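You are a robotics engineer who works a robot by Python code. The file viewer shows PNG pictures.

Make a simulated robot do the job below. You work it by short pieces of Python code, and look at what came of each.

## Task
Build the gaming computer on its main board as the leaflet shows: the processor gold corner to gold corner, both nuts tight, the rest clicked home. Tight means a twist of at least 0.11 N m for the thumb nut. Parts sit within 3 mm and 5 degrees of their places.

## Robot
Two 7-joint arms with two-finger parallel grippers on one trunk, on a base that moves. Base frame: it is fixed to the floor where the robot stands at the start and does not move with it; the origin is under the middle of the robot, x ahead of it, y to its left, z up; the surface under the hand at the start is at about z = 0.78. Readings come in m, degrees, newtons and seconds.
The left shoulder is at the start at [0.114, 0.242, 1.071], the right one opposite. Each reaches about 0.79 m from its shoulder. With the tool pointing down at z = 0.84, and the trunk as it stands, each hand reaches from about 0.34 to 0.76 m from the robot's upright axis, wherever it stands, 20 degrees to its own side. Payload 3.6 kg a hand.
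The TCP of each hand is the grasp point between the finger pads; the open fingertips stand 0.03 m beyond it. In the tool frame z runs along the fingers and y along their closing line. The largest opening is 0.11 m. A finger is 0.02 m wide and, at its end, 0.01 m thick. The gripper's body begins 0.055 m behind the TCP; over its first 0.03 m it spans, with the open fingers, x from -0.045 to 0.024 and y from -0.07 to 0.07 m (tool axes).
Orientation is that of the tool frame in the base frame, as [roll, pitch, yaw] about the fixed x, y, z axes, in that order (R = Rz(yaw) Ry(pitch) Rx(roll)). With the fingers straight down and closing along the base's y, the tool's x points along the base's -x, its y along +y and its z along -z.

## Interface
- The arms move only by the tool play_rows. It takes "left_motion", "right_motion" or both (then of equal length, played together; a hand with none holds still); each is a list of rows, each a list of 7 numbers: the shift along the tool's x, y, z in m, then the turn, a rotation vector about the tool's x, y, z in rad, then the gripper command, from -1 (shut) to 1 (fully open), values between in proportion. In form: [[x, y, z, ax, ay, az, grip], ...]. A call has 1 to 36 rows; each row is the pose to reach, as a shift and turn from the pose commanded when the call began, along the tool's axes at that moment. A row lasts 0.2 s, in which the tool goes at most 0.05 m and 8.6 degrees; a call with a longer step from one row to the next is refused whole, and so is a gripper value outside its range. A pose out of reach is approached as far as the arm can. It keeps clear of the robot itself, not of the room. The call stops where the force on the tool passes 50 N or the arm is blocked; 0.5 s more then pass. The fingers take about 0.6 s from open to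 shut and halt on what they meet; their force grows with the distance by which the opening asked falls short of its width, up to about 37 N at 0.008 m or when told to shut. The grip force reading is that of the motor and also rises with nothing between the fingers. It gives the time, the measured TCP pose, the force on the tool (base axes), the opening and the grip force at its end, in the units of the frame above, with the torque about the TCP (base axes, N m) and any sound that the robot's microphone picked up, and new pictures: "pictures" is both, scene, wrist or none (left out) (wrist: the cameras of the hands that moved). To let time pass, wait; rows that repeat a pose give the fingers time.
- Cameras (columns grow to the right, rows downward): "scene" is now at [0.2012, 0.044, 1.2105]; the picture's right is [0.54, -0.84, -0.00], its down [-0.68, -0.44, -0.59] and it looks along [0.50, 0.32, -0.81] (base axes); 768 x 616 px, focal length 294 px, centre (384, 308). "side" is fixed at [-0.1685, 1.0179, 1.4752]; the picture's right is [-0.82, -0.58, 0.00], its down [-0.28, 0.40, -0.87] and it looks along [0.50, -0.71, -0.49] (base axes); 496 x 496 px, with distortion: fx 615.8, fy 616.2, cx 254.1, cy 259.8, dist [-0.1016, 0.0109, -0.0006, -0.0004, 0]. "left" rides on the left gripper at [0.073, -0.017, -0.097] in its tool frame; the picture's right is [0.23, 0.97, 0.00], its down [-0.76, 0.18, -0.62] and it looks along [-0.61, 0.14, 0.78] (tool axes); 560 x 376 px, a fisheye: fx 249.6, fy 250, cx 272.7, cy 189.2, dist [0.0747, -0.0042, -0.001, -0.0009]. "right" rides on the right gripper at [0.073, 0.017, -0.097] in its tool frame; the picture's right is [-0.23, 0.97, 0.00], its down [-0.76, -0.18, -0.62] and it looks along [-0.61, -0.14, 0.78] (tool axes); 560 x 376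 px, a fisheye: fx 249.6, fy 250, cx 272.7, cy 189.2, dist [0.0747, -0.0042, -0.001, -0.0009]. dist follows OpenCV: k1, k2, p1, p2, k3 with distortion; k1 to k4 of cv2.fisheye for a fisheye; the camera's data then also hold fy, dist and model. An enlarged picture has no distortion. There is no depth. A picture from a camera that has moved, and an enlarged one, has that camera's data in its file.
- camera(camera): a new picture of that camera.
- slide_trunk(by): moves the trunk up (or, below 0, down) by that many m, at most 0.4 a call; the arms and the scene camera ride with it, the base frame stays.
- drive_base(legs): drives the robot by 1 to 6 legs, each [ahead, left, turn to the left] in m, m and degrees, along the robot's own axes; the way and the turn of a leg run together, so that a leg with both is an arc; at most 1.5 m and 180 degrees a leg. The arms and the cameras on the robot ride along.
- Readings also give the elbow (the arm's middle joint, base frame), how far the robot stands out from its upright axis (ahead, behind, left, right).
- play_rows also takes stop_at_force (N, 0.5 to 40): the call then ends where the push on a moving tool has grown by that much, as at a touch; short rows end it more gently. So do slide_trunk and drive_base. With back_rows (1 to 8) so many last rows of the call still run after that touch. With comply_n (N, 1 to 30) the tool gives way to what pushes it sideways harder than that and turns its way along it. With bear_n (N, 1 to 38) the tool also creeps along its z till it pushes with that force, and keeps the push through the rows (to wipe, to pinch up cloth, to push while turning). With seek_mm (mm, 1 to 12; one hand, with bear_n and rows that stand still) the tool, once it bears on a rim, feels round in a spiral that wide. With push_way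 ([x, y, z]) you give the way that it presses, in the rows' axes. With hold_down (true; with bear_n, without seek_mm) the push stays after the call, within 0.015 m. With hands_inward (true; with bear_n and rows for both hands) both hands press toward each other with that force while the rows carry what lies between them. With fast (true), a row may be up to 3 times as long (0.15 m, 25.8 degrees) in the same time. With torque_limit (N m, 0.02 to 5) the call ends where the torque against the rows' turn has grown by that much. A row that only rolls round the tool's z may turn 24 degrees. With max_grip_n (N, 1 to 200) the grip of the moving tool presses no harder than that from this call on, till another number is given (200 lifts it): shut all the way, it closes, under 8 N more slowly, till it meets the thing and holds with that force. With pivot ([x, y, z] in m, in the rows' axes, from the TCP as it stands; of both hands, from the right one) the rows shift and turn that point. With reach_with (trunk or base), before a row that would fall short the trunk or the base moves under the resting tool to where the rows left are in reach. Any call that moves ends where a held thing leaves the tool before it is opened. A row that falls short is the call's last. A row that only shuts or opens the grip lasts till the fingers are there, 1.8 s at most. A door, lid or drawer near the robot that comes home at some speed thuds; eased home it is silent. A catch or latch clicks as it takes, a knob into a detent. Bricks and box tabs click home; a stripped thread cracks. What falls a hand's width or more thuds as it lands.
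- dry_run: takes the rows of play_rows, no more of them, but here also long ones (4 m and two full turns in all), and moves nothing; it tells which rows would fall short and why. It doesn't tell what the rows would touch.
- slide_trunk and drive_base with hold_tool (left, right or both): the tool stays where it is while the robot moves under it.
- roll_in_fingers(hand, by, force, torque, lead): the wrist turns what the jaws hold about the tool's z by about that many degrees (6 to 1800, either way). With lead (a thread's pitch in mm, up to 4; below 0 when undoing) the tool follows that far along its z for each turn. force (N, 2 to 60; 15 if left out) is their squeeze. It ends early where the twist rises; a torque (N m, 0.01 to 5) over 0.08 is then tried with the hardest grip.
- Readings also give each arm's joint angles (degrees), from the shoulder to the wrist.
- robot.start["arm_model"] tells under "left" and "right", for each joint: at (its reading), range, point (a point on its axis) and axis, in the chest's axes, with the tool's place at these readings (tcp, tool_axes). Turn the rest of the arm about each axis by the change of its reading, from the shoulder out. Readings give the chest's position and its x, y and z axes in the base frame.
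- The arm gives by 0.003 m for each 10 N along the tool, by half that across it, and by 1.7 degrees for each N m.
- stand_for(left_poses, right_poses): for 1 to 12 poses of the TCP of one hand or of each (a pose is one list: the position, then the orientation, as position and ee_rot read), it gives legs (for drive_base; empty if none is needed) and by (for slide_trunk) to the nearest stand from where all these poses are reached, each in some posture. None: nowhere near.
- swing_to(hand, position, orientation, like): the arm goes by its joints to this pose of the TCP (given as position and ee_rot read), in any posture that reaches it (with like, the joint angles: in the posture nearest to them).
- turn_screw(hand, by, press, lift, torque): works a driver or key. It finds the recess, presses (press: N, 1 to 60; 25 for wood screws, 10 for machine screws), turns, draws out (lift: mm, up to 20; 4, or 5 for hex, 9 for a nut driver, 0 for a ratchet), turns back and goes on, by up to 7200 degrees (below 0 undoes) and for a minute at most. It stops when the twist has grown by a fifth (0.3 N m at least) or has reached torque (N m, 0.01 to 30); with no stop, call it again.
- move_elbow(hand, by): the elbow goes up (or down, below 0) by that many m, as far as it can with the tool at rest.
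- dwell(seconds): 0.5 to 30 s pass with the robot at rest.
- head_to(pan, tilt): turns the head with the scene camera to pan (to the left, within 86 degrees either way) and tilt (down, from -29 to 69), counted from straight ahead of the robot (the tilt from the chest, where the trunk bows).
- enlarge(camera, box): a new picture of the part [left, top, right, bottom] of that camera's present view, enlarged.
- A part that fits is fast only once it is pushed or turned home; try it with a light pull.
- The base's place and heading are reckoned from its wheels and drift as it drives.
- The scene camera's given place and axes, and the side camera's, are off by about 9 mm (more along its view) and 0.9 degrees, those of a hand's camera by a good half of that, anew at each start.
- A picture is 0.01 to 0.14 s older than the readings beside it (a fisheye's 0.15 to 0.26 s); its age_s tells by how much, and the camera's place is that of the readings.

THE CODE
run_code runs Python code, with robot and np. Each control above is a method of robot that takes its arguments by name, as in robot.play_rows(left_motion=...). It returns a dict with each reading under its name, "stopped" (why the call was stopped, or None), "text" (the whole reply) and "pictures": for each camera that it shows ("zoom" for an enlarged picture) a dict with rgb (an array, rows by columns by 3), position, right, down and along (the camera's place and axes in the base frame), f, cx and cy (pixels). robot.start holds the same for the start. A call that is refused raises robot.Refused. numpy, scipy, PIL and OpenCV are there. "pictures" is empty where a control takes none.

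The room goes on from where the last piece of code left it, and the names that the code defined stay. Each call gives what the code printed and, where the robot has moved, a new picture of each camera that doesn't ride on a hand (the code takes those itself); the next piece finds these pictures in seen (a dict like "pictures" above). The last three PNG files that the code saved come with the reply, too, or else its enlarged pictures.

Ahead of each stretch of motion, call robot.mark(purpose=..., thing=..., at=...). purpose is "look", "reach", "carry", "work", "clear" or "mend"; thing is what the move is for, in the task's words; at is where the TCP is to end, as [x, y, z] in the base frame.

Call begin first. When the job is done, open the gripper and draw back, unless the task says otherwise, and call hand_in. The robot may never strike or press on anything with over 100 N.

Request:
begin()

```text
The code runs in /workdir/runs/start0.
time_s: 0.0
left_position: [0.4278, 0.3495, 1.0759]
left_ee_rot: [180.0, 0.0, -179.9]
left_contact_force: [-0.1, -0.1, 0.3]
left_wrist_torque: [0.01, -0.02, 0.0]
left_gripper_width: 0.1099
left_grip_force: 0.1
left_joint angles: [10.1, 133.9, 15.9, 112.6, 162.8, -96.5, 56.6]
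left_elbow: [0.1624, 0.4602, 1.2876]
right_position: [0.4063, -0.0587, 1.084]
right_ee_rot: [-180.0, -0.1, 179.9]
right_contact_force: [-0.4, 0.7, -0.1]
right_wrist_torque: [-0.03, 0.02, -0.01]
right_gripper_width: 0.1101
right_grip_force: 0.1
right_joint angles: [139.1, 24.2, -89.5, 108.5, -94.1, 114.6, -132.4]
right_elbow: [0.3618, -0.3428, 1.2351]
trunk travel left (down, up): [-0.189, 0.574]
robot x, y, heading: [-0.0026, -0.0028, -0.1]
stands out: [0.487, 0.271, 0.539, 0.397]
chest position: [0.0959, 0.0006, 1.0808]
chest axes: [[0.9643, 0.0, -0.2647], [0.0, 1.0, -0.0001], [0.2647, 0.0001, 0.9643]]
head pan, tilt: [32.8, 53.7]
at 0 s; pictures: scene, side
```

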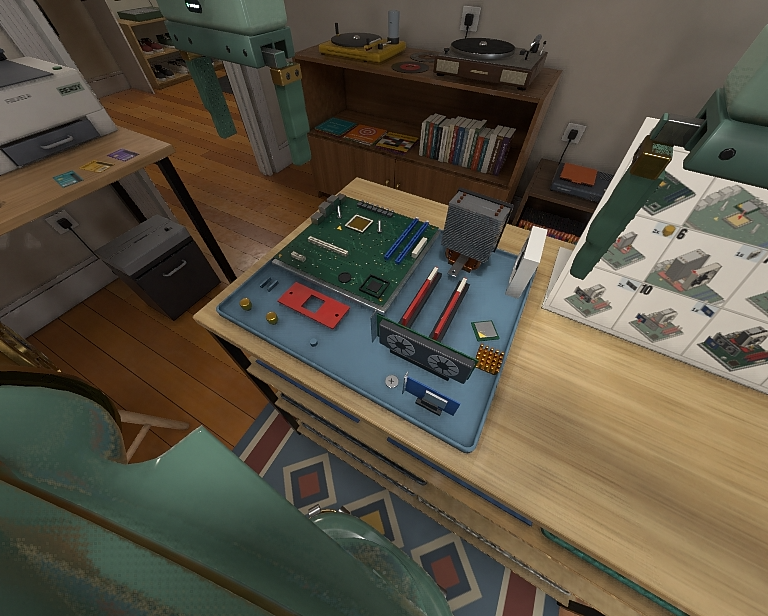

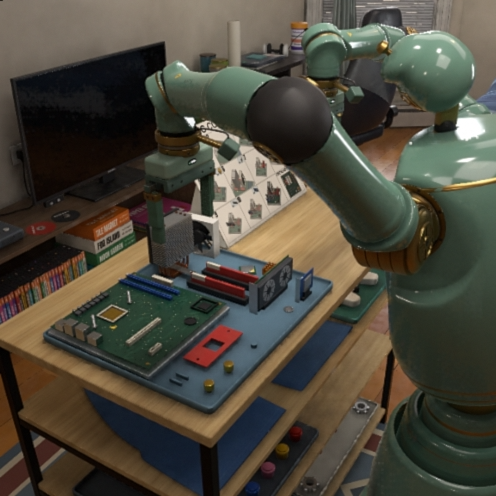

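```python
import json
print(robot.start.keys())
print(robot.start['text'][:1500])
print({k:(v if k!='rgb' else v.shape) for k,v in robot.start['pictures']['scene'].items()})
print({k:(v if k!='rgb' else v.shape) for k,v in robot.start['pictures']['side'].items()})
r=robot.enlarge(camera='scene',box=[540,110,768,400])
print({k:(v if k!='rgb' else v.shape) for k,v in r['pictures']['zoom'].items()})
r=robot.enlarge(camera='scene',box=[200,170,560,460])
r=robot.enlarge(camera='side',box=[190,130,320,260])
```

```text
dict_keys(['stopped', 'text', 'time_s', 'left_position', 'left_ee_rot', 'left_contact_force', 'left_wrist_torque', 'left_gripper_width', 'left_grip_force', 'left_joint angles', 'left_elbow', 'right_position', 'right_ee_rot', 'right_contact_force', 'right_wrist_torque', 'right_gripper_width', 'right_grip_force', 'right_joint angles', 'right_elbow', 'trunk travel left (down, up)', 'robot x, y, heading', 'stands out', 'chest position', 'chest axes', 'head pan, tilt', 'pictures', 'arm_model'])
time_s: 0.0
left_position: [0.4278, 0.3495, 1.0759]
left_ee_rot: [180.0, 0.0, -179.9]
left_contact_force: [-0.1, -0.1, 0.3]
left_wrist_torque: [0.01, -0.02, 0.0]
left_gripper_width: 0.1099
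left_grip_force: 0.1
left_joint angles: [10.1, 133.9, 15.9, 112.6, 162.8, -96.5, 56.6]
left_elbow: [0.1624, 0.4602, 1.2876]
right_position: [0.4063, -0.0587, 1.084]
right_ee_rot: [-180.0, -0.1, 179.9]
right_contact_force: [-0.4, 0.7, -0.1]
right_wrist_torque: [-0.03, 0.02, -0.01]
right_gripper_width: 0.1101
right_grip_force: 0.1
right_joint angles: [139.1, 24.2, -89.5, 108.5, -94.1, 114.6, -132.4]
right_elbow: [0.3618, -0.3428, 1.2351]
trunk travel left (down, up): [-0.189, 0.574]
robot x, y, heading: [-0.0026, -0.0028, -0.1]
stands out: [0.487, 0.271, 0.539, 0.397]
chest position: [0.0959, 0.0006, 1.0808]
chest axes: [[0.9643, 0.0, -0.2647], [0.0, 1.0, -0.0001], [0.2647, 0.0001, 0.9643]]
head pan, tilt: [32.8, 53.7]
{'position': array([0.2012, 0.044 , 1.2105]), 'right': array([ 5.419e-01, -8.405e-01, -2.000e-04]), 'down': array([-0.6774, -0.4366, -0.592 ]), 'along': array([ 0.4975,  0.3209, -0.8059]), 'f': 293.9, 'cx': 384.0, 'cy': 308.0, 'age_s': 0.05, 'rgb': (616, 768, 3)}
{'position': array([-0.1685,  1.0179,  1.4752]), 'right': array([-0.816 , -0.5781,  0.    ]), 'down': array([-0.2845,  0.4016, -0.8705]), 'along': array([ 0.5032, -0.7103, -0.4922]), 'f': 615.8, 'cx': 254.1, 'cy': 259.8, 'fy': 616.2, 'dist': array([-0.1016,  0.0109, -0.0006, -0.0004,  0.    ]), 'model': 'radial', 'age_s': 0.051, 'rgb': (496, 496, 3)}
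{'position': array([0.2012, 0.044 , 1.2105]), 'right': array([ 5.419e-01, -8.405e-01, -2.000e-04]), 'down': array([-0.6774, -0.4366, -0.592 ]), 'along': array([ 0.4975,  0.3209, -0.8059]), 'f': 624.3, 'cx': -47.7, 'cy': 420.6, 'age_s': 0.05, 'rgb': (616, 768, 3)}
at 0 s; pictures: 002_zoom.png, 003_zoom.png, 004_zoom.png
```

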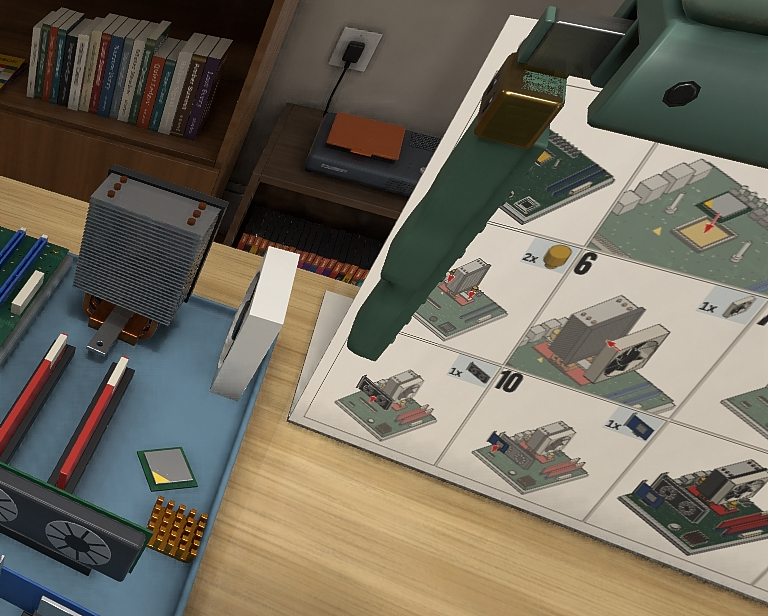

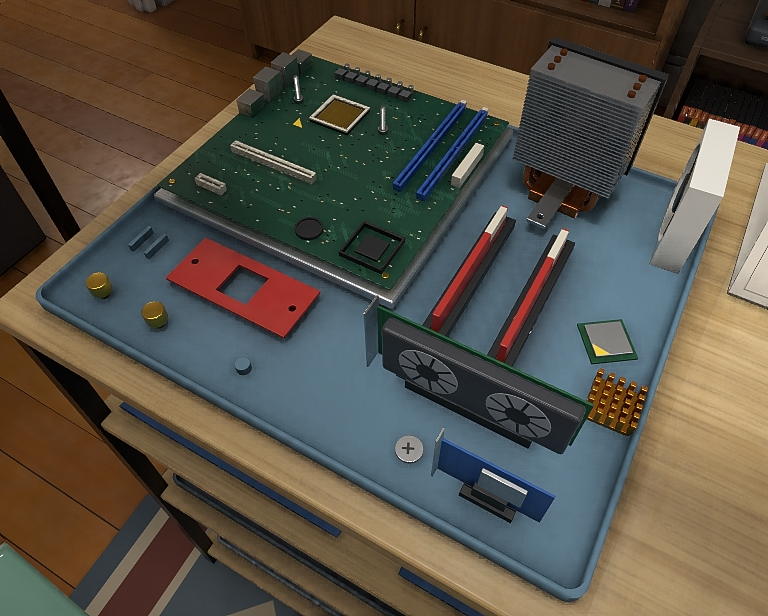

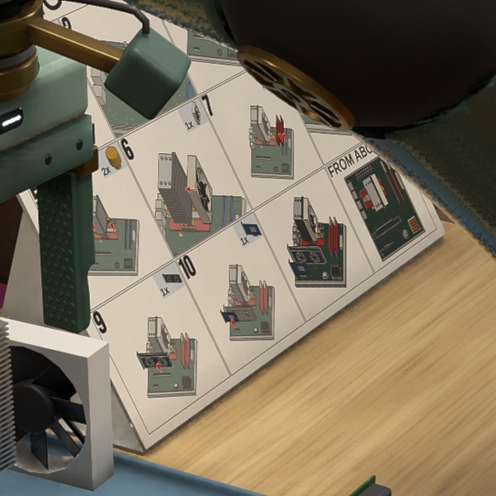

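```python
from PIL import Image
import cv2
def save(p,name,scale=1):
    im=p['rgb'] if isinstance(p,dict) else p
    im=Image.fromarray(np.asarray(im).astype(np.uint8))
    if scale!=1: im=im.resize((int(im.width*scale),int(im.height*scale)),Image.LANCZOS)
    im.save(name)
L0=robot.camera(camera='left')['pictures']['left']
R0=robot.camera(camera='right')['pictures']['right']
for p in (L0,R0): print({k:(v if k!='rgb' else v.shape) for k,v in p.items()})
save(L0,'l0.png',2);save(R0,'r0.png',2)
print(robot.start['arm_model'])
```

```text
{'position': array([0.3563, 0.3304, 1.1733]), 'right': array([-2.284e-01,  9.735e-01, -1.000e-04]), 'down': array([0.7611, 0.1786, 0.6236]), 'along': array([ 0.6071,  0.1424, -0.7817]), 'f': 249.6, 'cx': 272.7, 'cy': 189.2, 'fy': 250.0, 'dist': array([ 0.0747, -0.0042, -0.001 , -0.0009]), 'model': 'fisheye', 'age_s': 0.212, 'rgb': (376, 560, 3)}
{'position': array([ 0.3349, -0.041 ,  1.1804]), 'right': array([ 2.264e-01,  9.740e-01, -5.000e-04]), 'down': array([ 0.7623, -0.1768,  0.6225]), 'along': array([ 0.6062, -0.1413, -0.7826]), 'f': 249.6, 'cx': 272.7, 'cy': 189.2, 'fy': 250.0, 'dist': array([ 0.0747, -0.0042, -0.001 , -0.0009]), 'model': 'fisheye', 'age_s': 0.232, 'rgb': (376, 560, 3)}
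{'left': {'at': [10.09, 133.92, 15.91, 112.62, 162.77, -96.47, 56.63], 'range': [[-66.0, 170.0], [-23.0, 147.0], [-147.0, 147.0], [2.0, 144.0], [-164.0, 164.0], [-164.0, 164.0], [-172.0, 172.0]], 'point': [[0.0204, 0.1736, -0.0037], [0.0204, 0.2416, -0.0037], [0.009, 0.309, 0.0602], [0.0089, 0.4608, 0.22], [0.0978, 0.4363, 0.2491], [0.2718, 0.3477, 0.2634], [0.2864, 0.3477, 0.2103]], 'axis': [[0.0, -1.0, -0.0001], [0.9844, 0.0, 0.1757], [0.1219, -0.7202, -0.6829], [0.3916, 0.6672, -0.6337], [-0.8888, 0.4526, -0.0727], [-0.8295, -0.4772, 0.2902], [-0.2654, -0.0004, 0.9641]], 'slides': [False, False, False, False, False, False, False], 'tcp': [0.3223, 0.3477, 0.0802], 'tool_axes': [[-0.9641, -0.0009, -0.2654], [-0.001, 1.0, 0.0001], [0.2654, 0.0004, -0.9641]]}, 'right': {'at': [139.09, 24.16, -89.46, 108.5, -94.07, 114.63, -132.37], 'range': [[-66.0, 170.0], [-23.0, 147.0], [-147.0, 147.0], [2.0, 144.0], [-164.0, 164.0], [-164.0, 164.0], [-172.0, 172.0]], 'point': [[0.0204, -0.1738, -0.0037], [0.0204, -0.2418, -0.0037], [0.0763, -0.2801, 0.0608], [0.2143, -0.3429, 0.2207], [0.2385, -0.2541, 0.2501], [0.2498, -0.0592, 0.2659], [0.2643, -0.0592, 0.2128]], 'axis': [[0.0, -1.0, -0.0001], [0.7561, 0.0001, -0.6544], [0.5972, -0.4093, 0.6899], [-0.7586, -0.0088, 0.6515], [0.0576, 0.9951, 0.0805], [-0.4851, 0.5834, -0.6514], [0.2642, 0.0001, -0.9645]], 'slides': [False, False, False, False, False, False, False], 'tcp': [0.3, -0.0592, 0.0826], 'tool_axes': [[-0.9645, -0.0004, -0.2642], [-0.0004, 1.0, 0.0], [0.2642, 0.0001, -0.9645]]}}
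at 0 s; pictures: l0.png, r0.png
```

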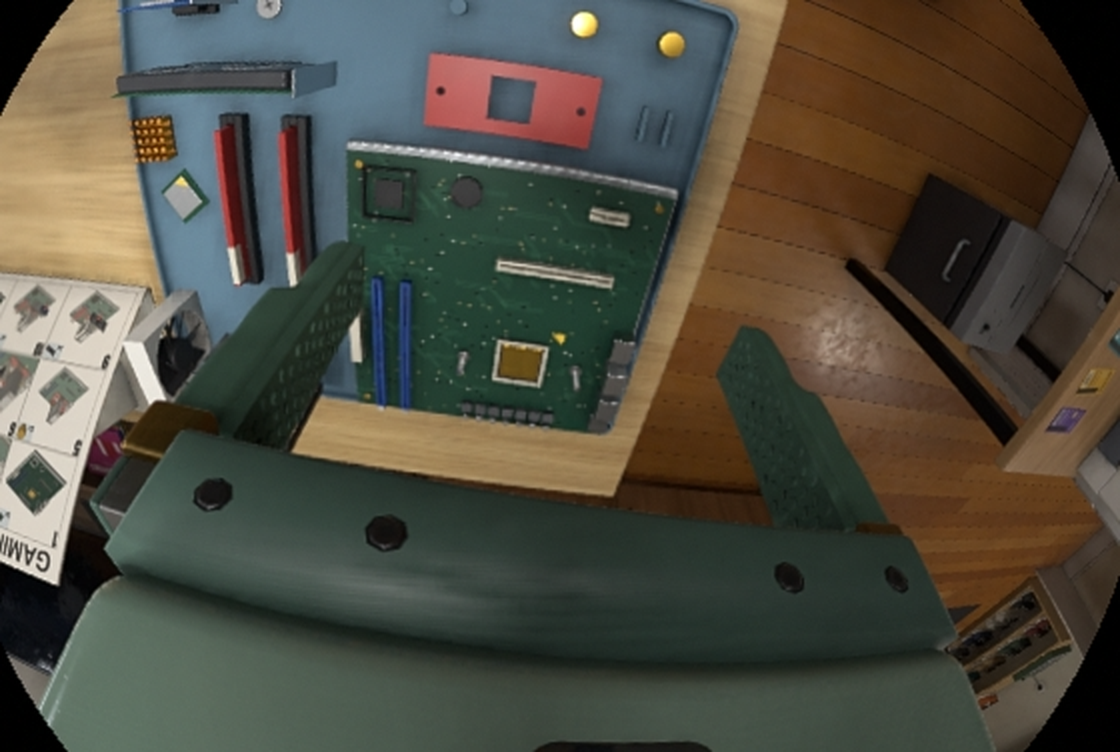

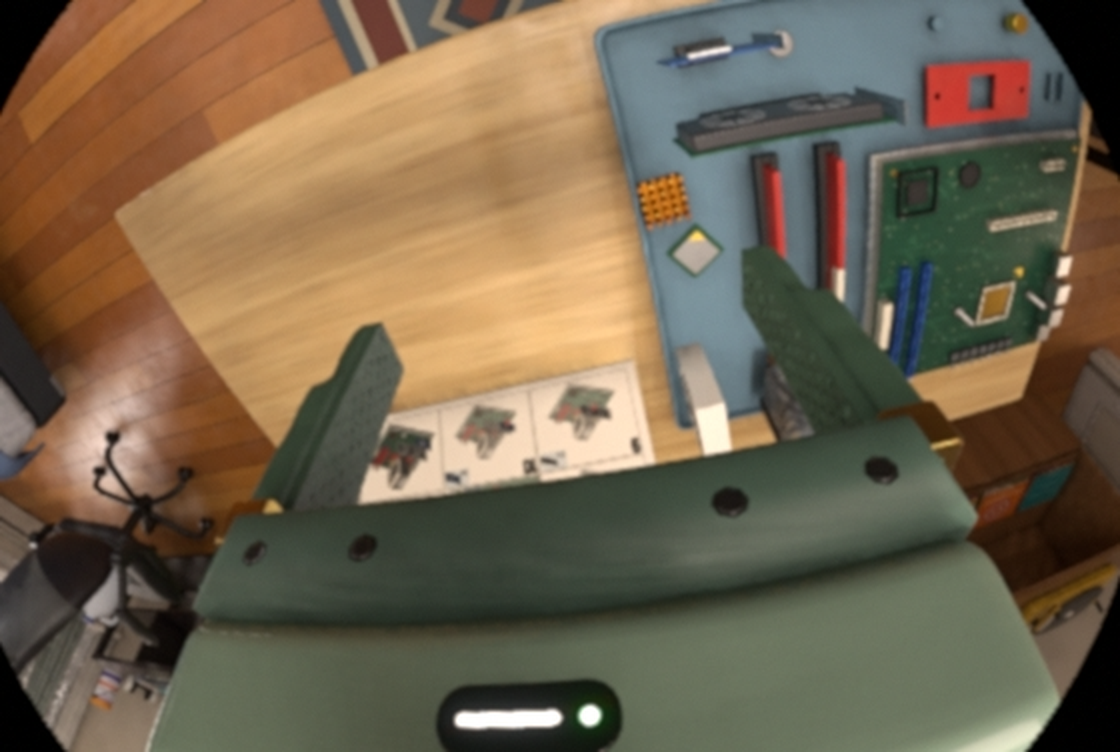

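```python
Z={}
Z['b1']=robot.enlarge(camera='scene',box=[270,180,440,316])['pictures']['zoom']
Z['b2']=robot.enlarge(camera='scene',box=[400,175,570,311])['pictures']['zoom']
Z['b3']=robot.enlarge(camera='scene',box=[360,300,530,436])['pictures']['zoom']
```

```text
at 0 s; pictures: 007_zoom.png, 008_zoom.png, 009_zoom.png
```

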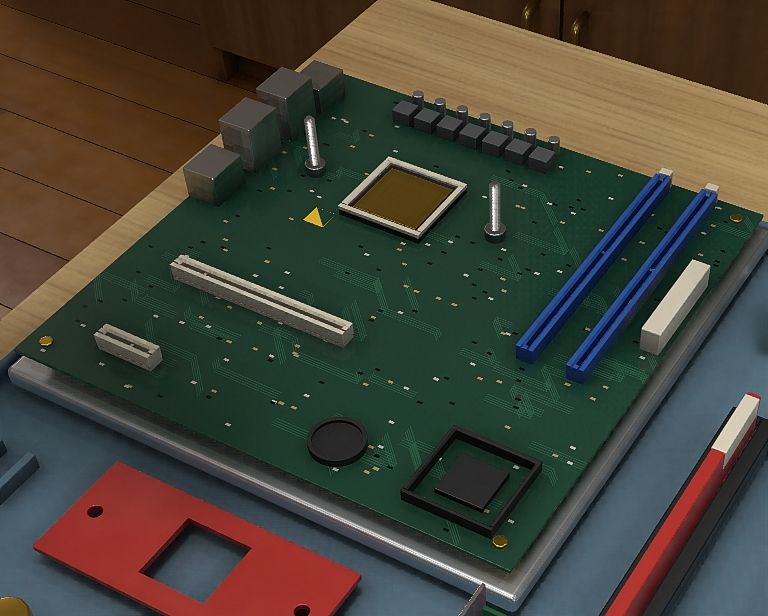

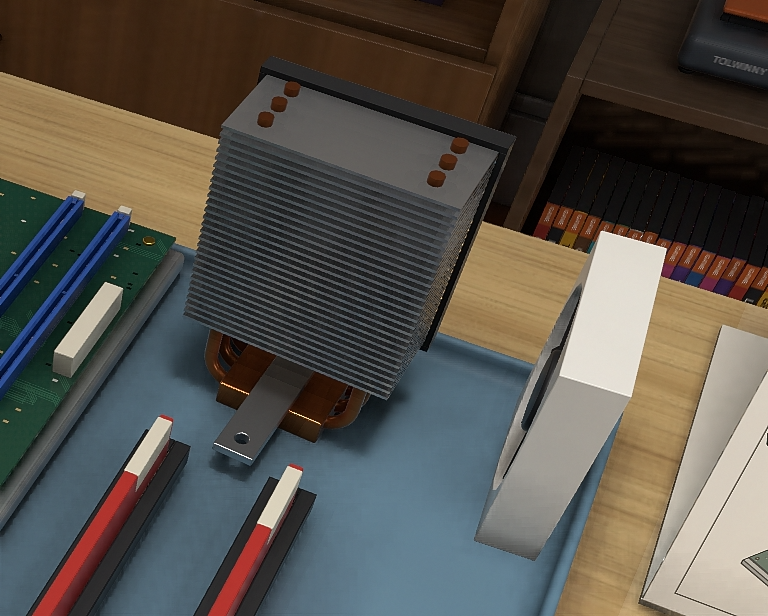

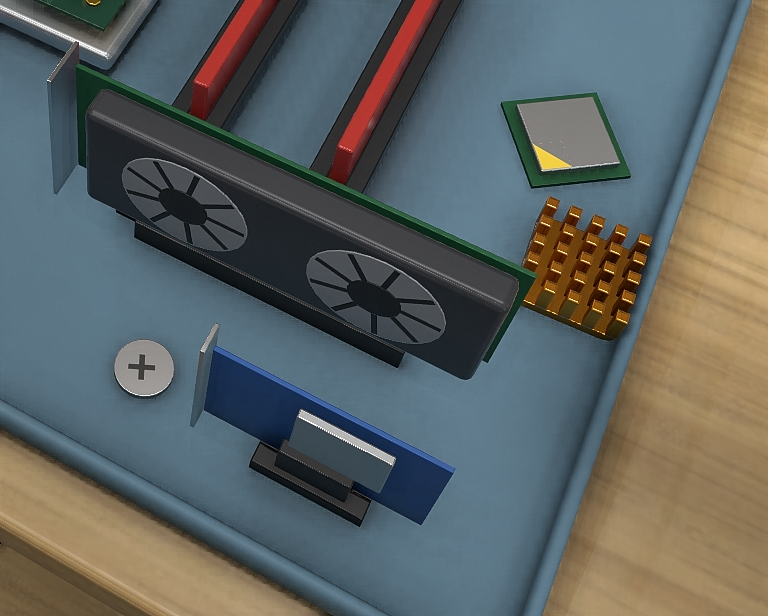

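```python
Z['b4']=robot.enlarge(camera='scene',box=[215,255,365,375])['pictures']['zoom']
Z['s1']=robot.enlarge(camera='side',box=[40,250,200,410])['pictures']['zoom']
Z['s2']=robot.enlarge(camera='side',box=[140,190,340,390])['pictures']['zoom']
```

```text
at 0 s; pictures: 010_zoom.png, 011_zoom.png, 012_zoom.png
```

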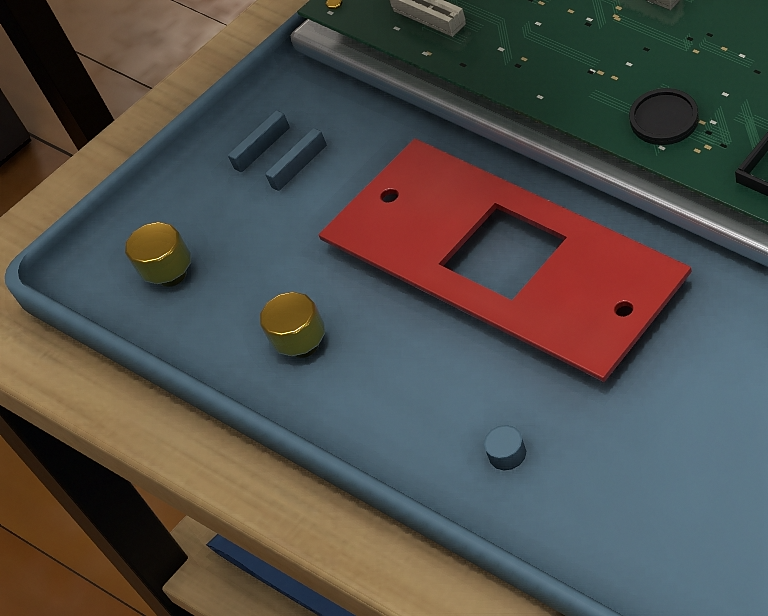

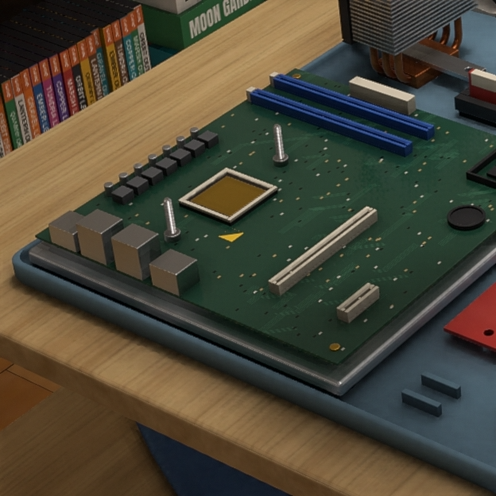

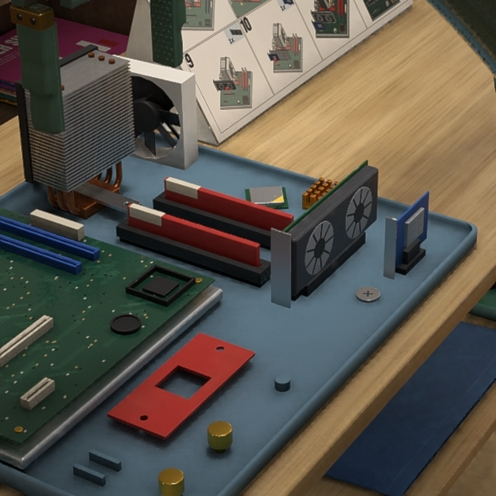

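```python
z=robot.enlarge(camera='left',box=[0,130,90,300])['pictures']['zoom']
print({k:(v if k!='rgb' else v.shape) for k,v in z.items()})
save(np.rot90(z['rgb'],2),'a.png',2)
z=robot.enlarge(camera='right',box=[180,170,340,260])['pictures']['zoom']
save(np.rot90(z['rgb'],2),'b.png',2)
```

```text
{'position': array([0.3563, 0.3304, 1.1733]), 'right': array([-2.284e-01,  9.735e-01, -1.000e-04]), 'down': array([0.7611, 0.1786, 0.6236]), 'along': array([ 0.6071,  0.1424, -0.7817]), 'f': 515.7, 'cx': 961.0, 'cy': 186.4, 'age_s': 0.212, 'rgb': (560, 560, 3)}
at 0 s; pictures: a.png, b.png
```

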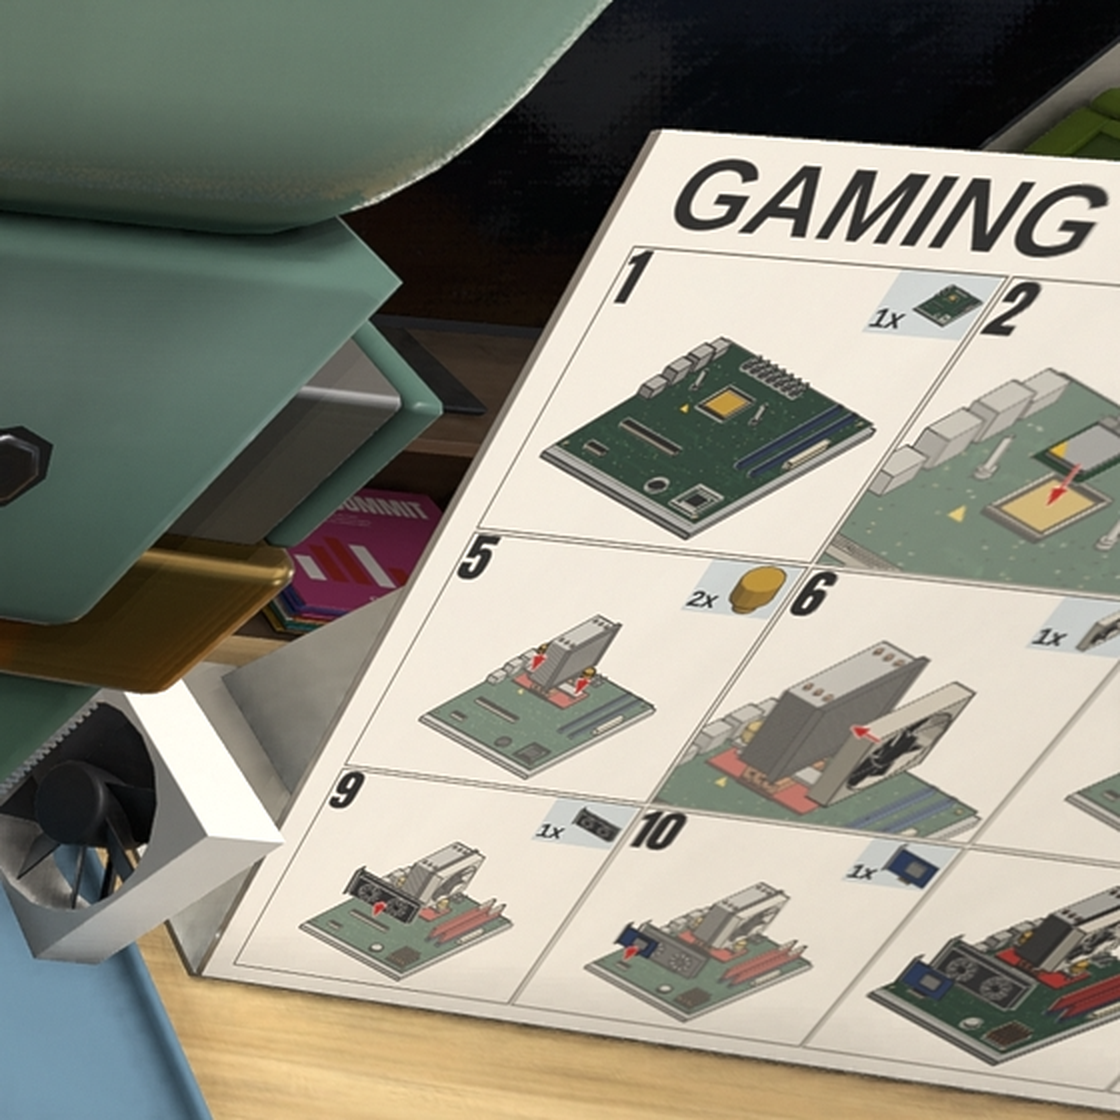

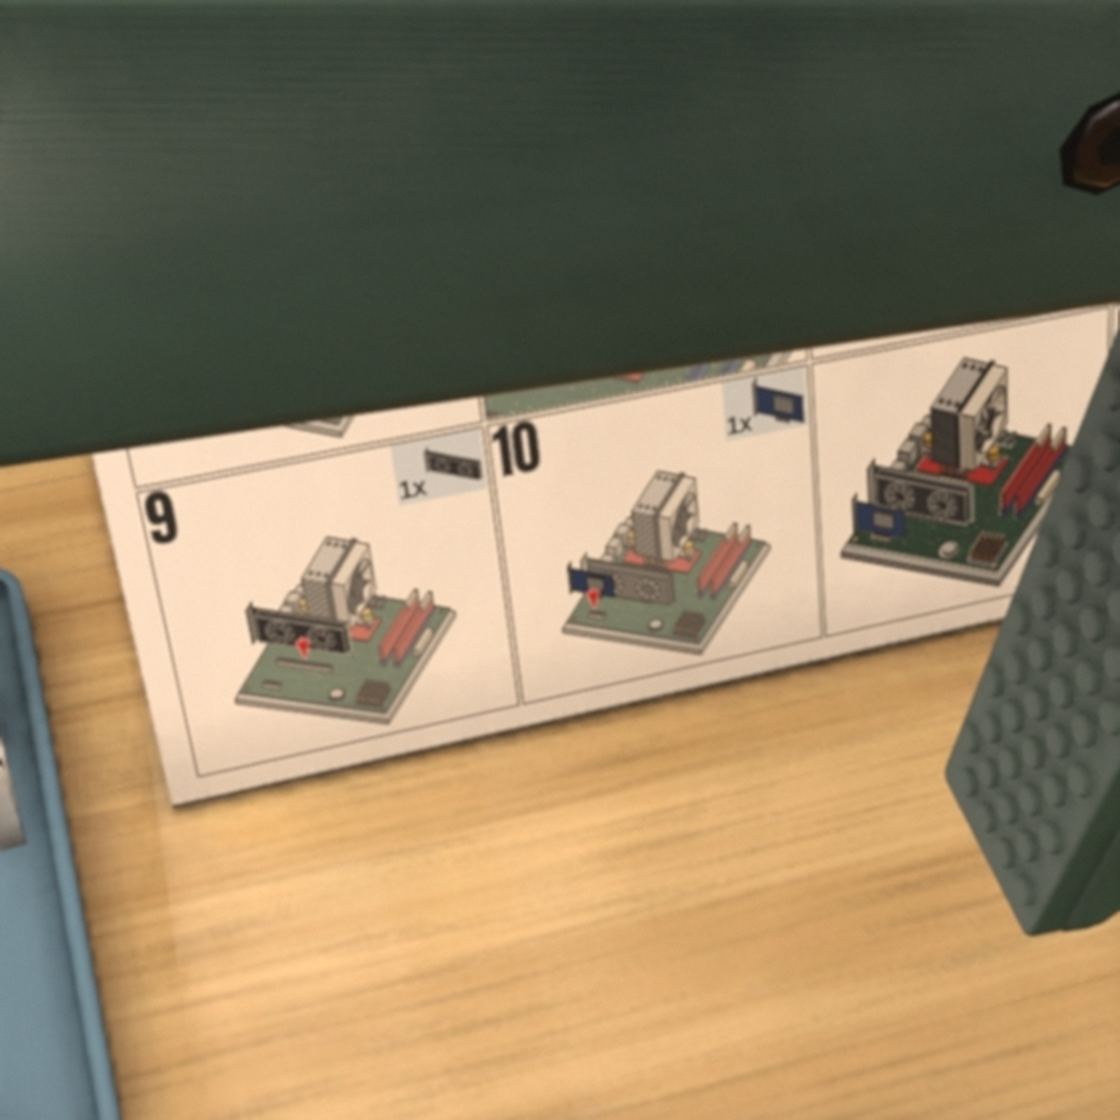

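```python
robot.mark(purpose='look',thing='leaflet',at=[0.4063,-0.0587,1.084])
r=robot.head_to(pan=-15,tilt=35)
print(r['text'])
```

```text
time_s: 1.6
left_position: [0.4277, 0.3468, 1.0779]
left_ee_rot: [180.0, 0.0, -179.9]
left_contact_force: [-0.9, -0.1, -0.9]
left_wrist_torque: [0.0, -0.01, 0.01]
left_gripper_width: 0.1099
left_grip_force: 0.0
left_joint angles: [10.2, 134.2, 16.0, 112.4, 163.3, -96.8, 56.6]
left_elbow: [0.164, 0.4605, 1.2926]
right_position: [0.4069, -0.059, 1.0855]
right_ee_rot: [-180.0, -0.1, 179.9]
right_contact_force: [0.5, 0.2, -1.2]
right_wrist_torque: [0.0, 0.01, 0.03]
right_gripper_width: 0.1101
right_grip_force: 0.1
right_joint angles: [139.4, 24.2, -89.4, 108.2, -93.9, 115.0, -132.7]
right_elbow: [0.3592, -0.3405, 1.2373]
trunk travel left (down, up): [-0.189, 0.574]
robot x, y, heading: [-0.0026, -0.0028, -0.1]
stands out: [0.487, 0.271, 0.538, 0.398]
chest position: [0.0959, 0.0006, 1.0808]
chest axes: [[0.9643, 0.0, -0.2647], [0.0, 1.0, -0.0001], [0.2647, 0.0001, 0.9643]]
head pan, tilt: [-14.9, 35.0]
at 2 s; pictures: scene, side
```

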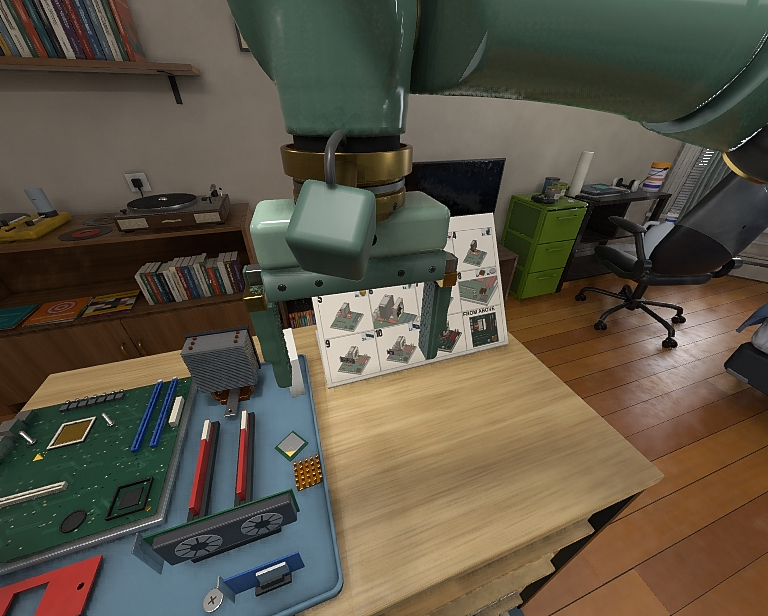

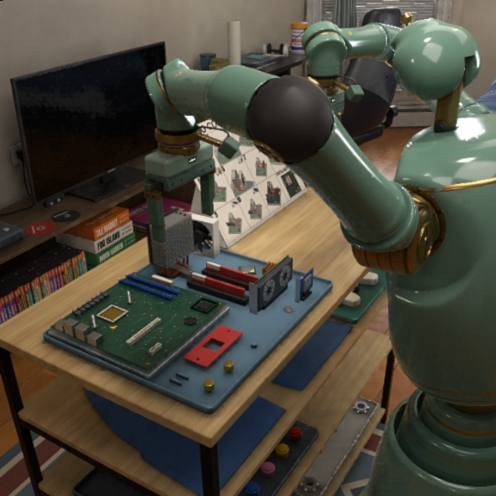

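```python
S0=robot.start['pictures']['scene']; SD=robot.start['pictures']['side']
S1=seen['scene']
print({k:(v if k!='rgb' else v.shape) for k,v in S1.items()})
Z['h1']=robot.enlarge(camera='scene',box=[170,310,340,446])['pictures']['zoom']
Z['h2']=robot.enlarge(camera='scene',box=[130,430,340,600])['pictures']['zoom']
Z['h3']=robot.enlarge(camera='scene',box=[0,370,200,560])['pictures']['zoom']
z=robot.enlarge(camera='scene',box=[420,215,520,310])['pictures']['zoom']
z=robot.enlarge(camera='scene',box=[420,280,520,365])['pictures']['zoom']
z=robot.enlarge(camera='scene',box=[315,280,435,385])['pictures']['zoom']
```

```text
{'position': array([ 0.2284, -0.0252,  1.24  ]), 'right': array([-2.572e-01, -9.664e-01,  3.000e-04]), 'down': array([-0.5548,  0.1474, -0.8188]), 'along': array([ 0.7913, -0.2107, -0.574 ]), 'f': 293.9, 'cx': 384.0, 'cy': 308.0, 'age_s': 0.039, 'rgb': (616, 768, 3)}
at 2 s; pictures: 020_zoom.png, 021_zoom.png, 022_zoom.png
```

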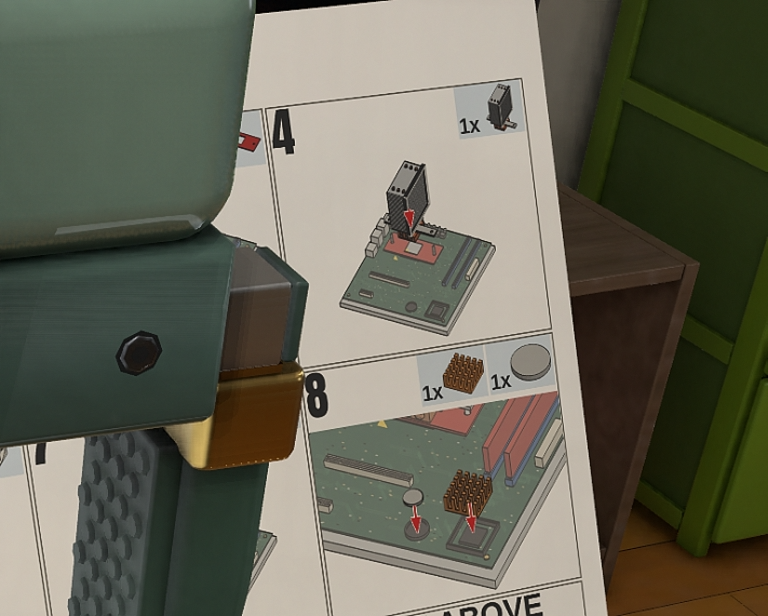

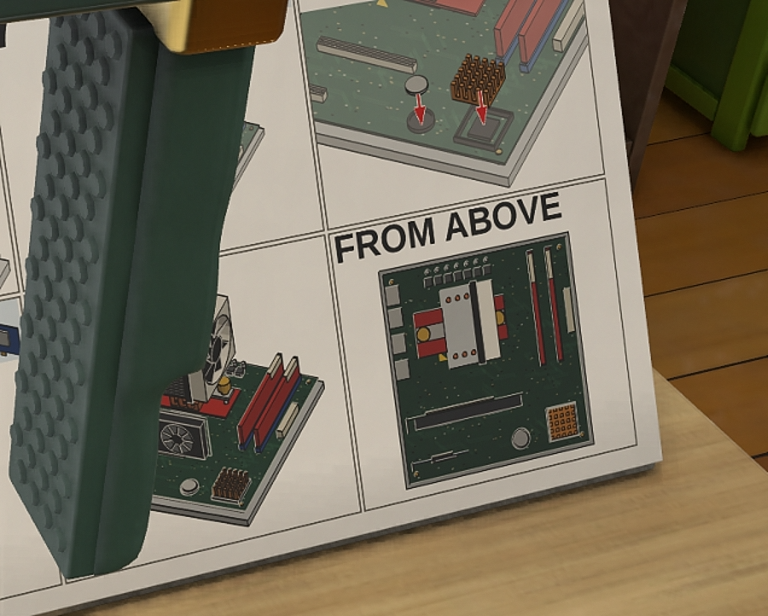

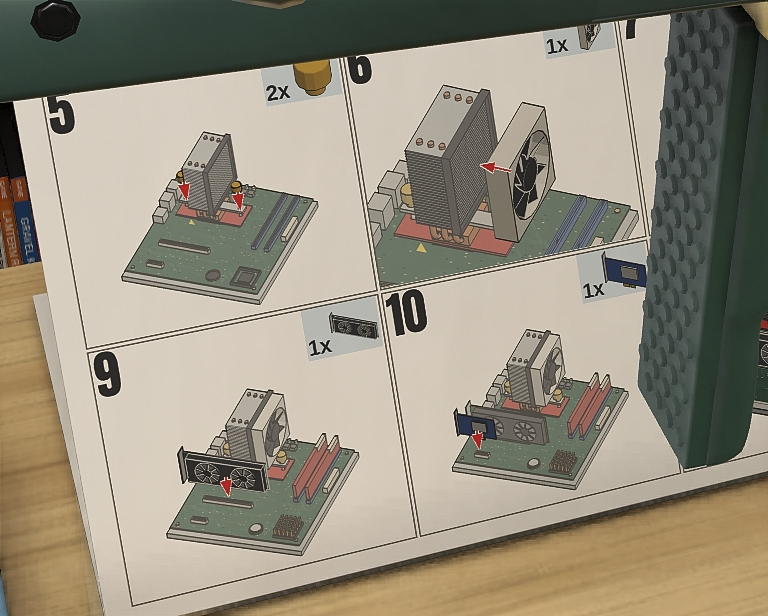

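```python
from scipy.spatial.transform import Rotation as Rot
import pickle, os
np.set_printoptions(precision=4,suppress=True,linewidth=160)
state={'r':r}
CAL={c:np.zeros(6) for c in ('scene','side','left','right')}
def campose(p,cal=None):
    R=np.array([p['right'],p['down'],p['along']],float).T
    U,_,Vt=np.linalg.svd(R);R=U@Vt
    c=CAL[p['cam']] if cal is None else cal
    return np.array(p['position'],float)+R@c[:3], R@Rot.from_rotvec(c[3:]).as_matrix()
def proj(p,X,cal=None):
    o,R=campose(p,cal);X=np.asarray(X,float);q=(X-o)@R
    x=q[...,0]/q[...,2];y=q[...,1]/q[...,2]
    m=p.get('model')
    if m=='fisheye':
        rr=np.hypot(q[...,0],q[...,1])+1e-12;th=np.arctan2(rr,q[...,2]);k=p['dist']
        td=th*(1+k[0]*th**2+k[1]*th**4+k[2]*th**6+k[3]*th**8);x=q[...,0]/rr*td;y=q[...,1]/rr*td
    elif m=='radial':
        k1,k2,p1,p2,k3=p['dist'];r2=x*x+y*y;s=1+k1*r2+k2*r2**2+k3*r2**3
        x,y=x*s+2*p1*x*y+p2*(r2+2*x*x),y*s+p1*(r2+2*y*y)+2*p2*x*y
    return np.stack([p['f']*x+p['cx'],p.get('fy',p['f'])*y+p['cy']],-1)
def ray(p,uv,cal=None):
    o,R=campose(p,cal);u,v=uv
    x=(u-p['cx'])/p['f'];y=(v-p['cy'])/p.get('fy',p['f']);m=p.get('model')
    if m=='fisheye':
        td=np.hypot(x,y)+1e-12;k=p['dist'];th=td
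        for i in range(30): th=td/(1+k[0]*th**2+k[1]*th**4+k[2]*th**6+k[3]*th**8)
        d=np.array([x/td*np.sin(th),y/td*np.sin(th),np.cos(th)])
    elif m=='radial':
        x,y=cv2.undistortPoints(np.array([[[x,y]]],float),np.eye(3),np.array(p['dist']))[0,0];d=np.array([x,y,1.])
    else: d=np.array([x,y,1.])
    d=R@d;return o,d/np.linalg.norm(d)
def onz(p,uv,z):
    o,d=ray(p,uv);return o+d*(z-o[2])/d[2]
def tri(obs):
    A=np.zeros((3,3));b=np.zeros(3);rs=[]
    for p,uv in obs:
        o,d=ray(p,uv);M=np.eye(3)-np.outer(d,d);A+=M;b+=M@o;rs.append((o,M))
    X=np.linalg.solve(A,b);return X,np.array([np.linalg.norm(M@(X-o)) for o,M in rs])
def ortho(p,z,x0,x1,y0,y1,res=0.0002):
    # picture: up = +x, left = +y
    xs=x1-(np.arange(int(round((x1-x0)/res)))+.5)*res;ys=y1-(np.arange(int(round((y1-y0)/res)))+.5)*res
    X=np.stack(list(np.meshgrid(xs,ys,indexing='ij'))+[np.full((len(xs),len(ys)),z)],-1)
    uv=(proj(p,X)-.5).astype(np.float32)
    return cv2.remap(np.asarray(p['rgb']).astype(np.uint8),uv[...,0],uv[...,1],cv2.INTER_CUBIC)
def zoom(cam,box,name=None):
    p=robot.enlarge(camera=cam,box=[float(b) for b in box])['pictures']['zoom'];p['cam']=cam
    if name: Z[name]=p
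    return p
def full(cam,name=None):
    p=robot.camera(camera=cam)['pictures'][cam];p['cam']=cam
    if name: Z[name]=p
    return p
for k in Z: Z[k]['cam']='side' if k[0]=='s' else 'scene'
S0['cam']='scene';S1['cam']='scene';SD['cam']='side';L0['cam']='left';R0['cam']='right'
p=zoom('left',[215,115,325,225],'La');print({k:(v if k!='rgb' else v.shape) for k,v in p.items()})
p=zoom('left',[165,60,345,225],'Lb');print({k:(v if k!='rgb' else v.shape) for k,v in p.items()})
p=zoom('left',[205,0,365,90],'Lc');print({k:(v if k!='rgb' else v.shape) for k,v in p.items()})
```

```text
{'position': array([0.3544, 0.3303, 1.1768]), 'right': array([-0.2279,  0.9737, -0.0003]), 'down': array([0.7619, 0.1786, 0.6224]), 'along': array([ 0.6061,  0.1416, -0.7827]), 'f': 1225.6, 'cx': 294.0, 'cy': 379.3, 'age_s': 0.234, 'rgb': (560, 560, 3), 'cam': 'left'}
{'position': array([0.3544, 0.3303, 1.1768]), 'right': array([-0.2279,  0.9737, -0.0003]), 'down': array([0.7619, 0.1786, 0.6224]), 'along': array([ 0.6061,  0.1416, -0.7827]), 'f': 691.8, 'cx': 339.0, 'cy': 430.7, 'age_s': 0.234, 'rgb': (560, 560, 3), 'cam': 'left'}
{'position': array([0.3544, 0.3303, 1.1768]), 'right': array([-0.2279,  0.9737, -0.0003]), 'down': array([0.7619, 0.1786, 0.6224]), 'along': array([ 0.6061,  0.1416, -0.7827]), 'f': 713.9, 'cx': 234.0, 'cy': 761.2, 'age_s': 0.234, 'rgb': (560, 560, 3), 'cam': 'left'}
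at 2 s; pictures: 023_zoom.png, 024_zoom.png, 025_zoom.png
```

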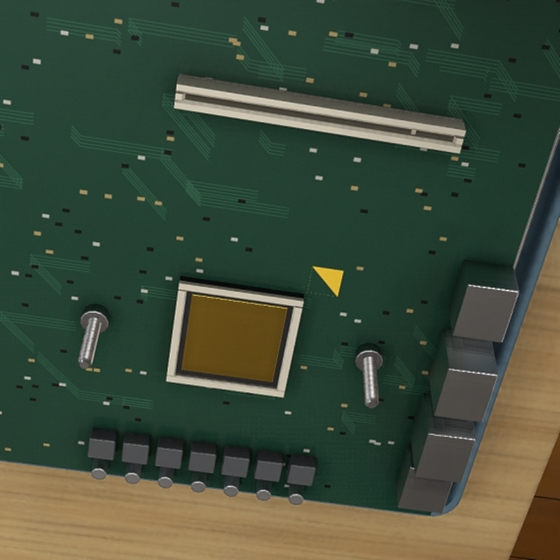

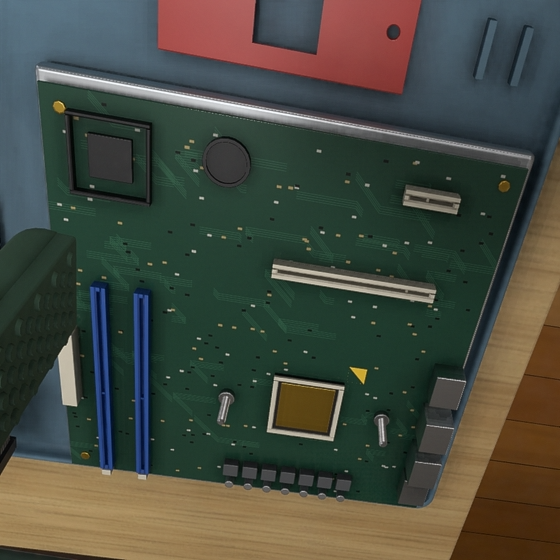

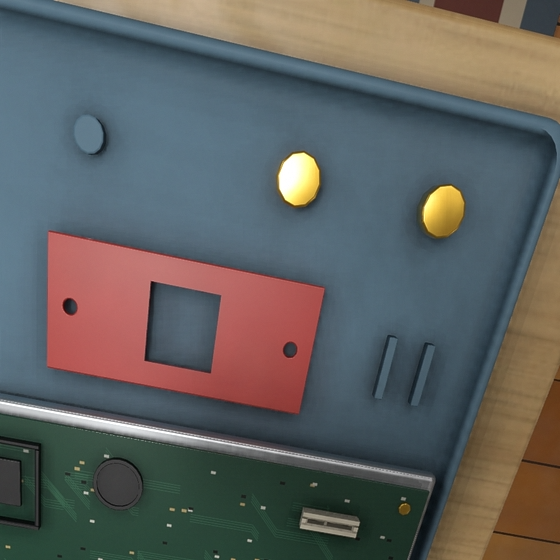

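```python
p=zoom('left',[55,20,180,150],'Ld')
p=zoom('left',[65,50,125,120],'Le')
p=zoom('right',[430,60,545,195],'Ra')
p=zoom('right',[310,70,400,150],'Rb')
p=zoom('right',[320,5,470,100],'Rc')
im=np.hstack([Z[k]['rgb'] for k in ('Ld','Le')]);save(im,'a.png')
im=np.hstack([Z[k]['rgb'] for k in ('Ra','Rb','Rc')]);save(im,'b.png')
im=np.hstack([Z[k]['rgb'] for k in ('h1','h3')]);save(im,'c.png')
```

```text
at 2 s; pictures: a.png, b.png, c.png
```

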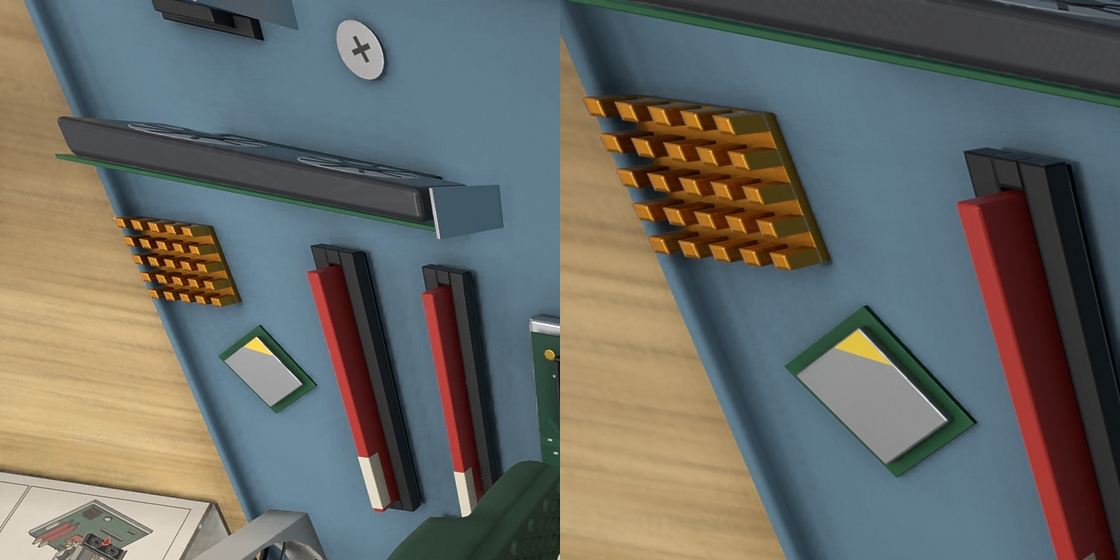

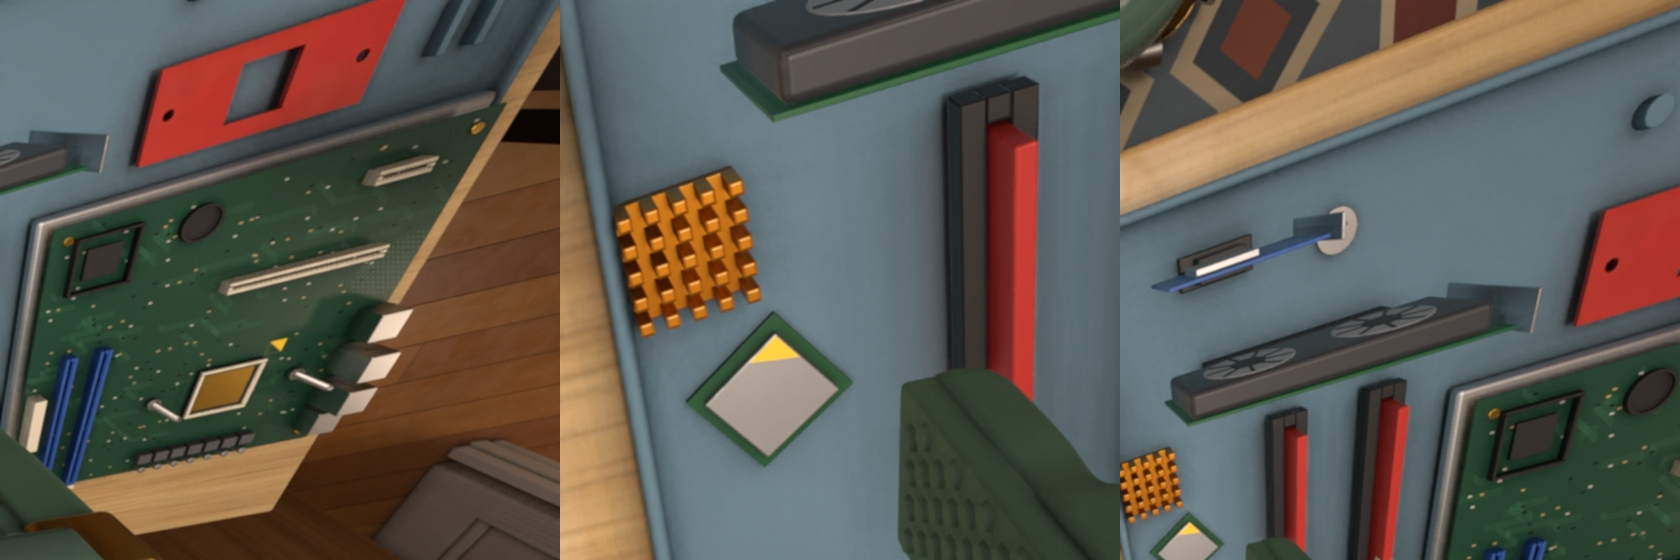

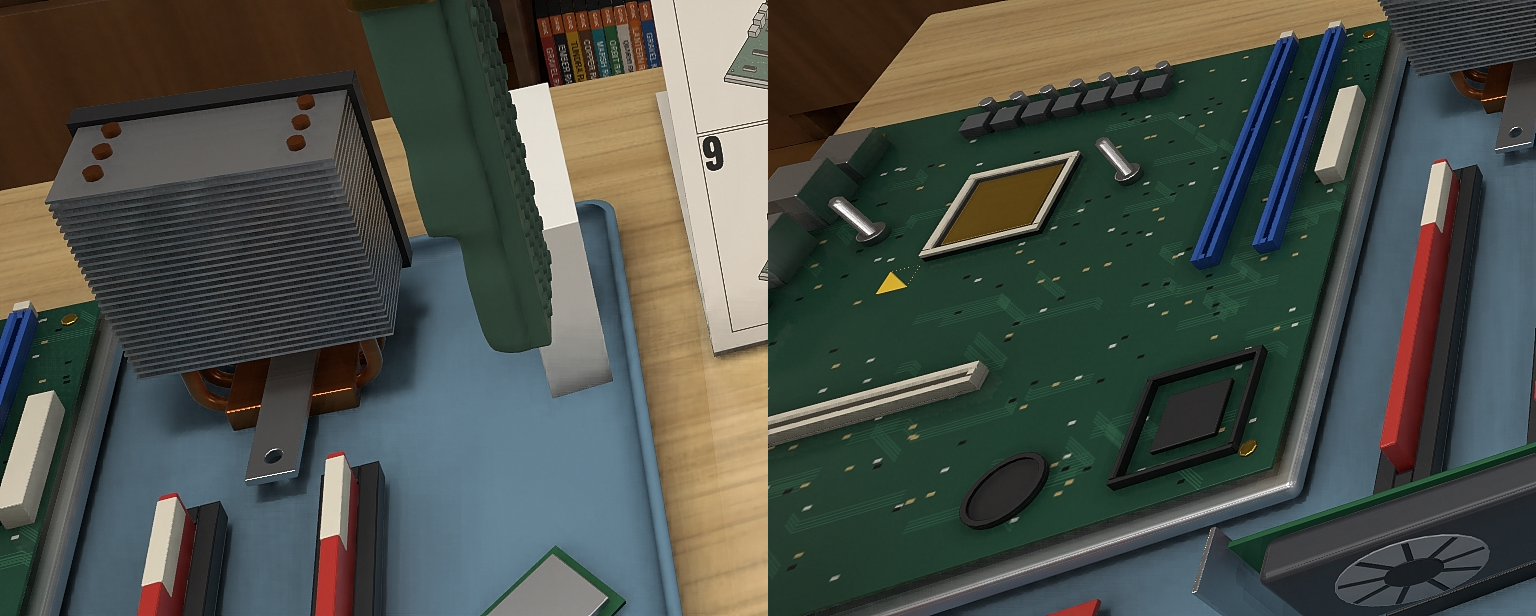

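```python
OBS={
'g1':{'b1':(500,541),'Lb':(59,107),'Ra':(68,242),'h3':(479,448),'Rc':(374,414),'Ld':(550,354)},
'g2':{'b1':(46,341),'Lb':(504,186),'Ra':(478,128),'s1':(335,347),'Lc':(405,509)},
'g3':{'b1':(736,218),'Lb':(85,456),'h3':(601,35),'h1':(70,319),'b2':(149,240),'s1':(300,76)},
'tri':{'b1':(316,218),'Lb':(361,375),'La':(332,278),'Ra':(279,345),'h3':(123,285),'s1':(232,237)},
'ph1':{'b4':(389,195),'Lc':(290,350),'Ra':(363,55),'s2':(143,417),'b1':(95,511)},
'ph2':{'b4':(624,308),'Lc':(70,306),'Ra':(168,115),'s2':(220,348),'Rc':(492,265)},
'coin':{'b3':(142,367),'Ld':(360,49),'s2':(368,294)},
'cpu_g':{'b3':(540,171),'Le':(300,328),'Rb':(214,333)},
}
for k,o in OBS.items():
    X,e=tri([(Z[n],uv) for n,uv in o.items()]);print(k,X,e*1000)
```

```text
g1 [0.4697 0.2187 0.8125] [ 9.0484  2.3462  7.7602 10.4934  7.466   2.1041]
g2 [0.4592 0.4484 0.8038] [8.6894 2.4445 8.4993 0.8968 2.0459]
g3 [0.6934 0.2376 0.8037] [ 4.6924 12.6754  5.6511  5.4261  4.5326  6.1049]
tri [0.5898 0.4046 0.8047] [ 7.8709  5.6534  5.5096  9.9147 10.8516  5.1301]
ph1 [0.4047 0.3751 0.7889] [6.9495 5.6197 9.2652 4.2017 6.8747]
ph2 [0.4143 0.2729 0.789 ] [9.5084 7.6894 5.3935 3.7448 5.7163]
coin [0.3635 0.1298 0.7793] [6.846  8.0336 9.7532]
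cpu_g [0.5055 0.0451 0.7893] [8.0775 2.5574 6.8194]
at 2 s; pictures: none, as the robot has not moved
```

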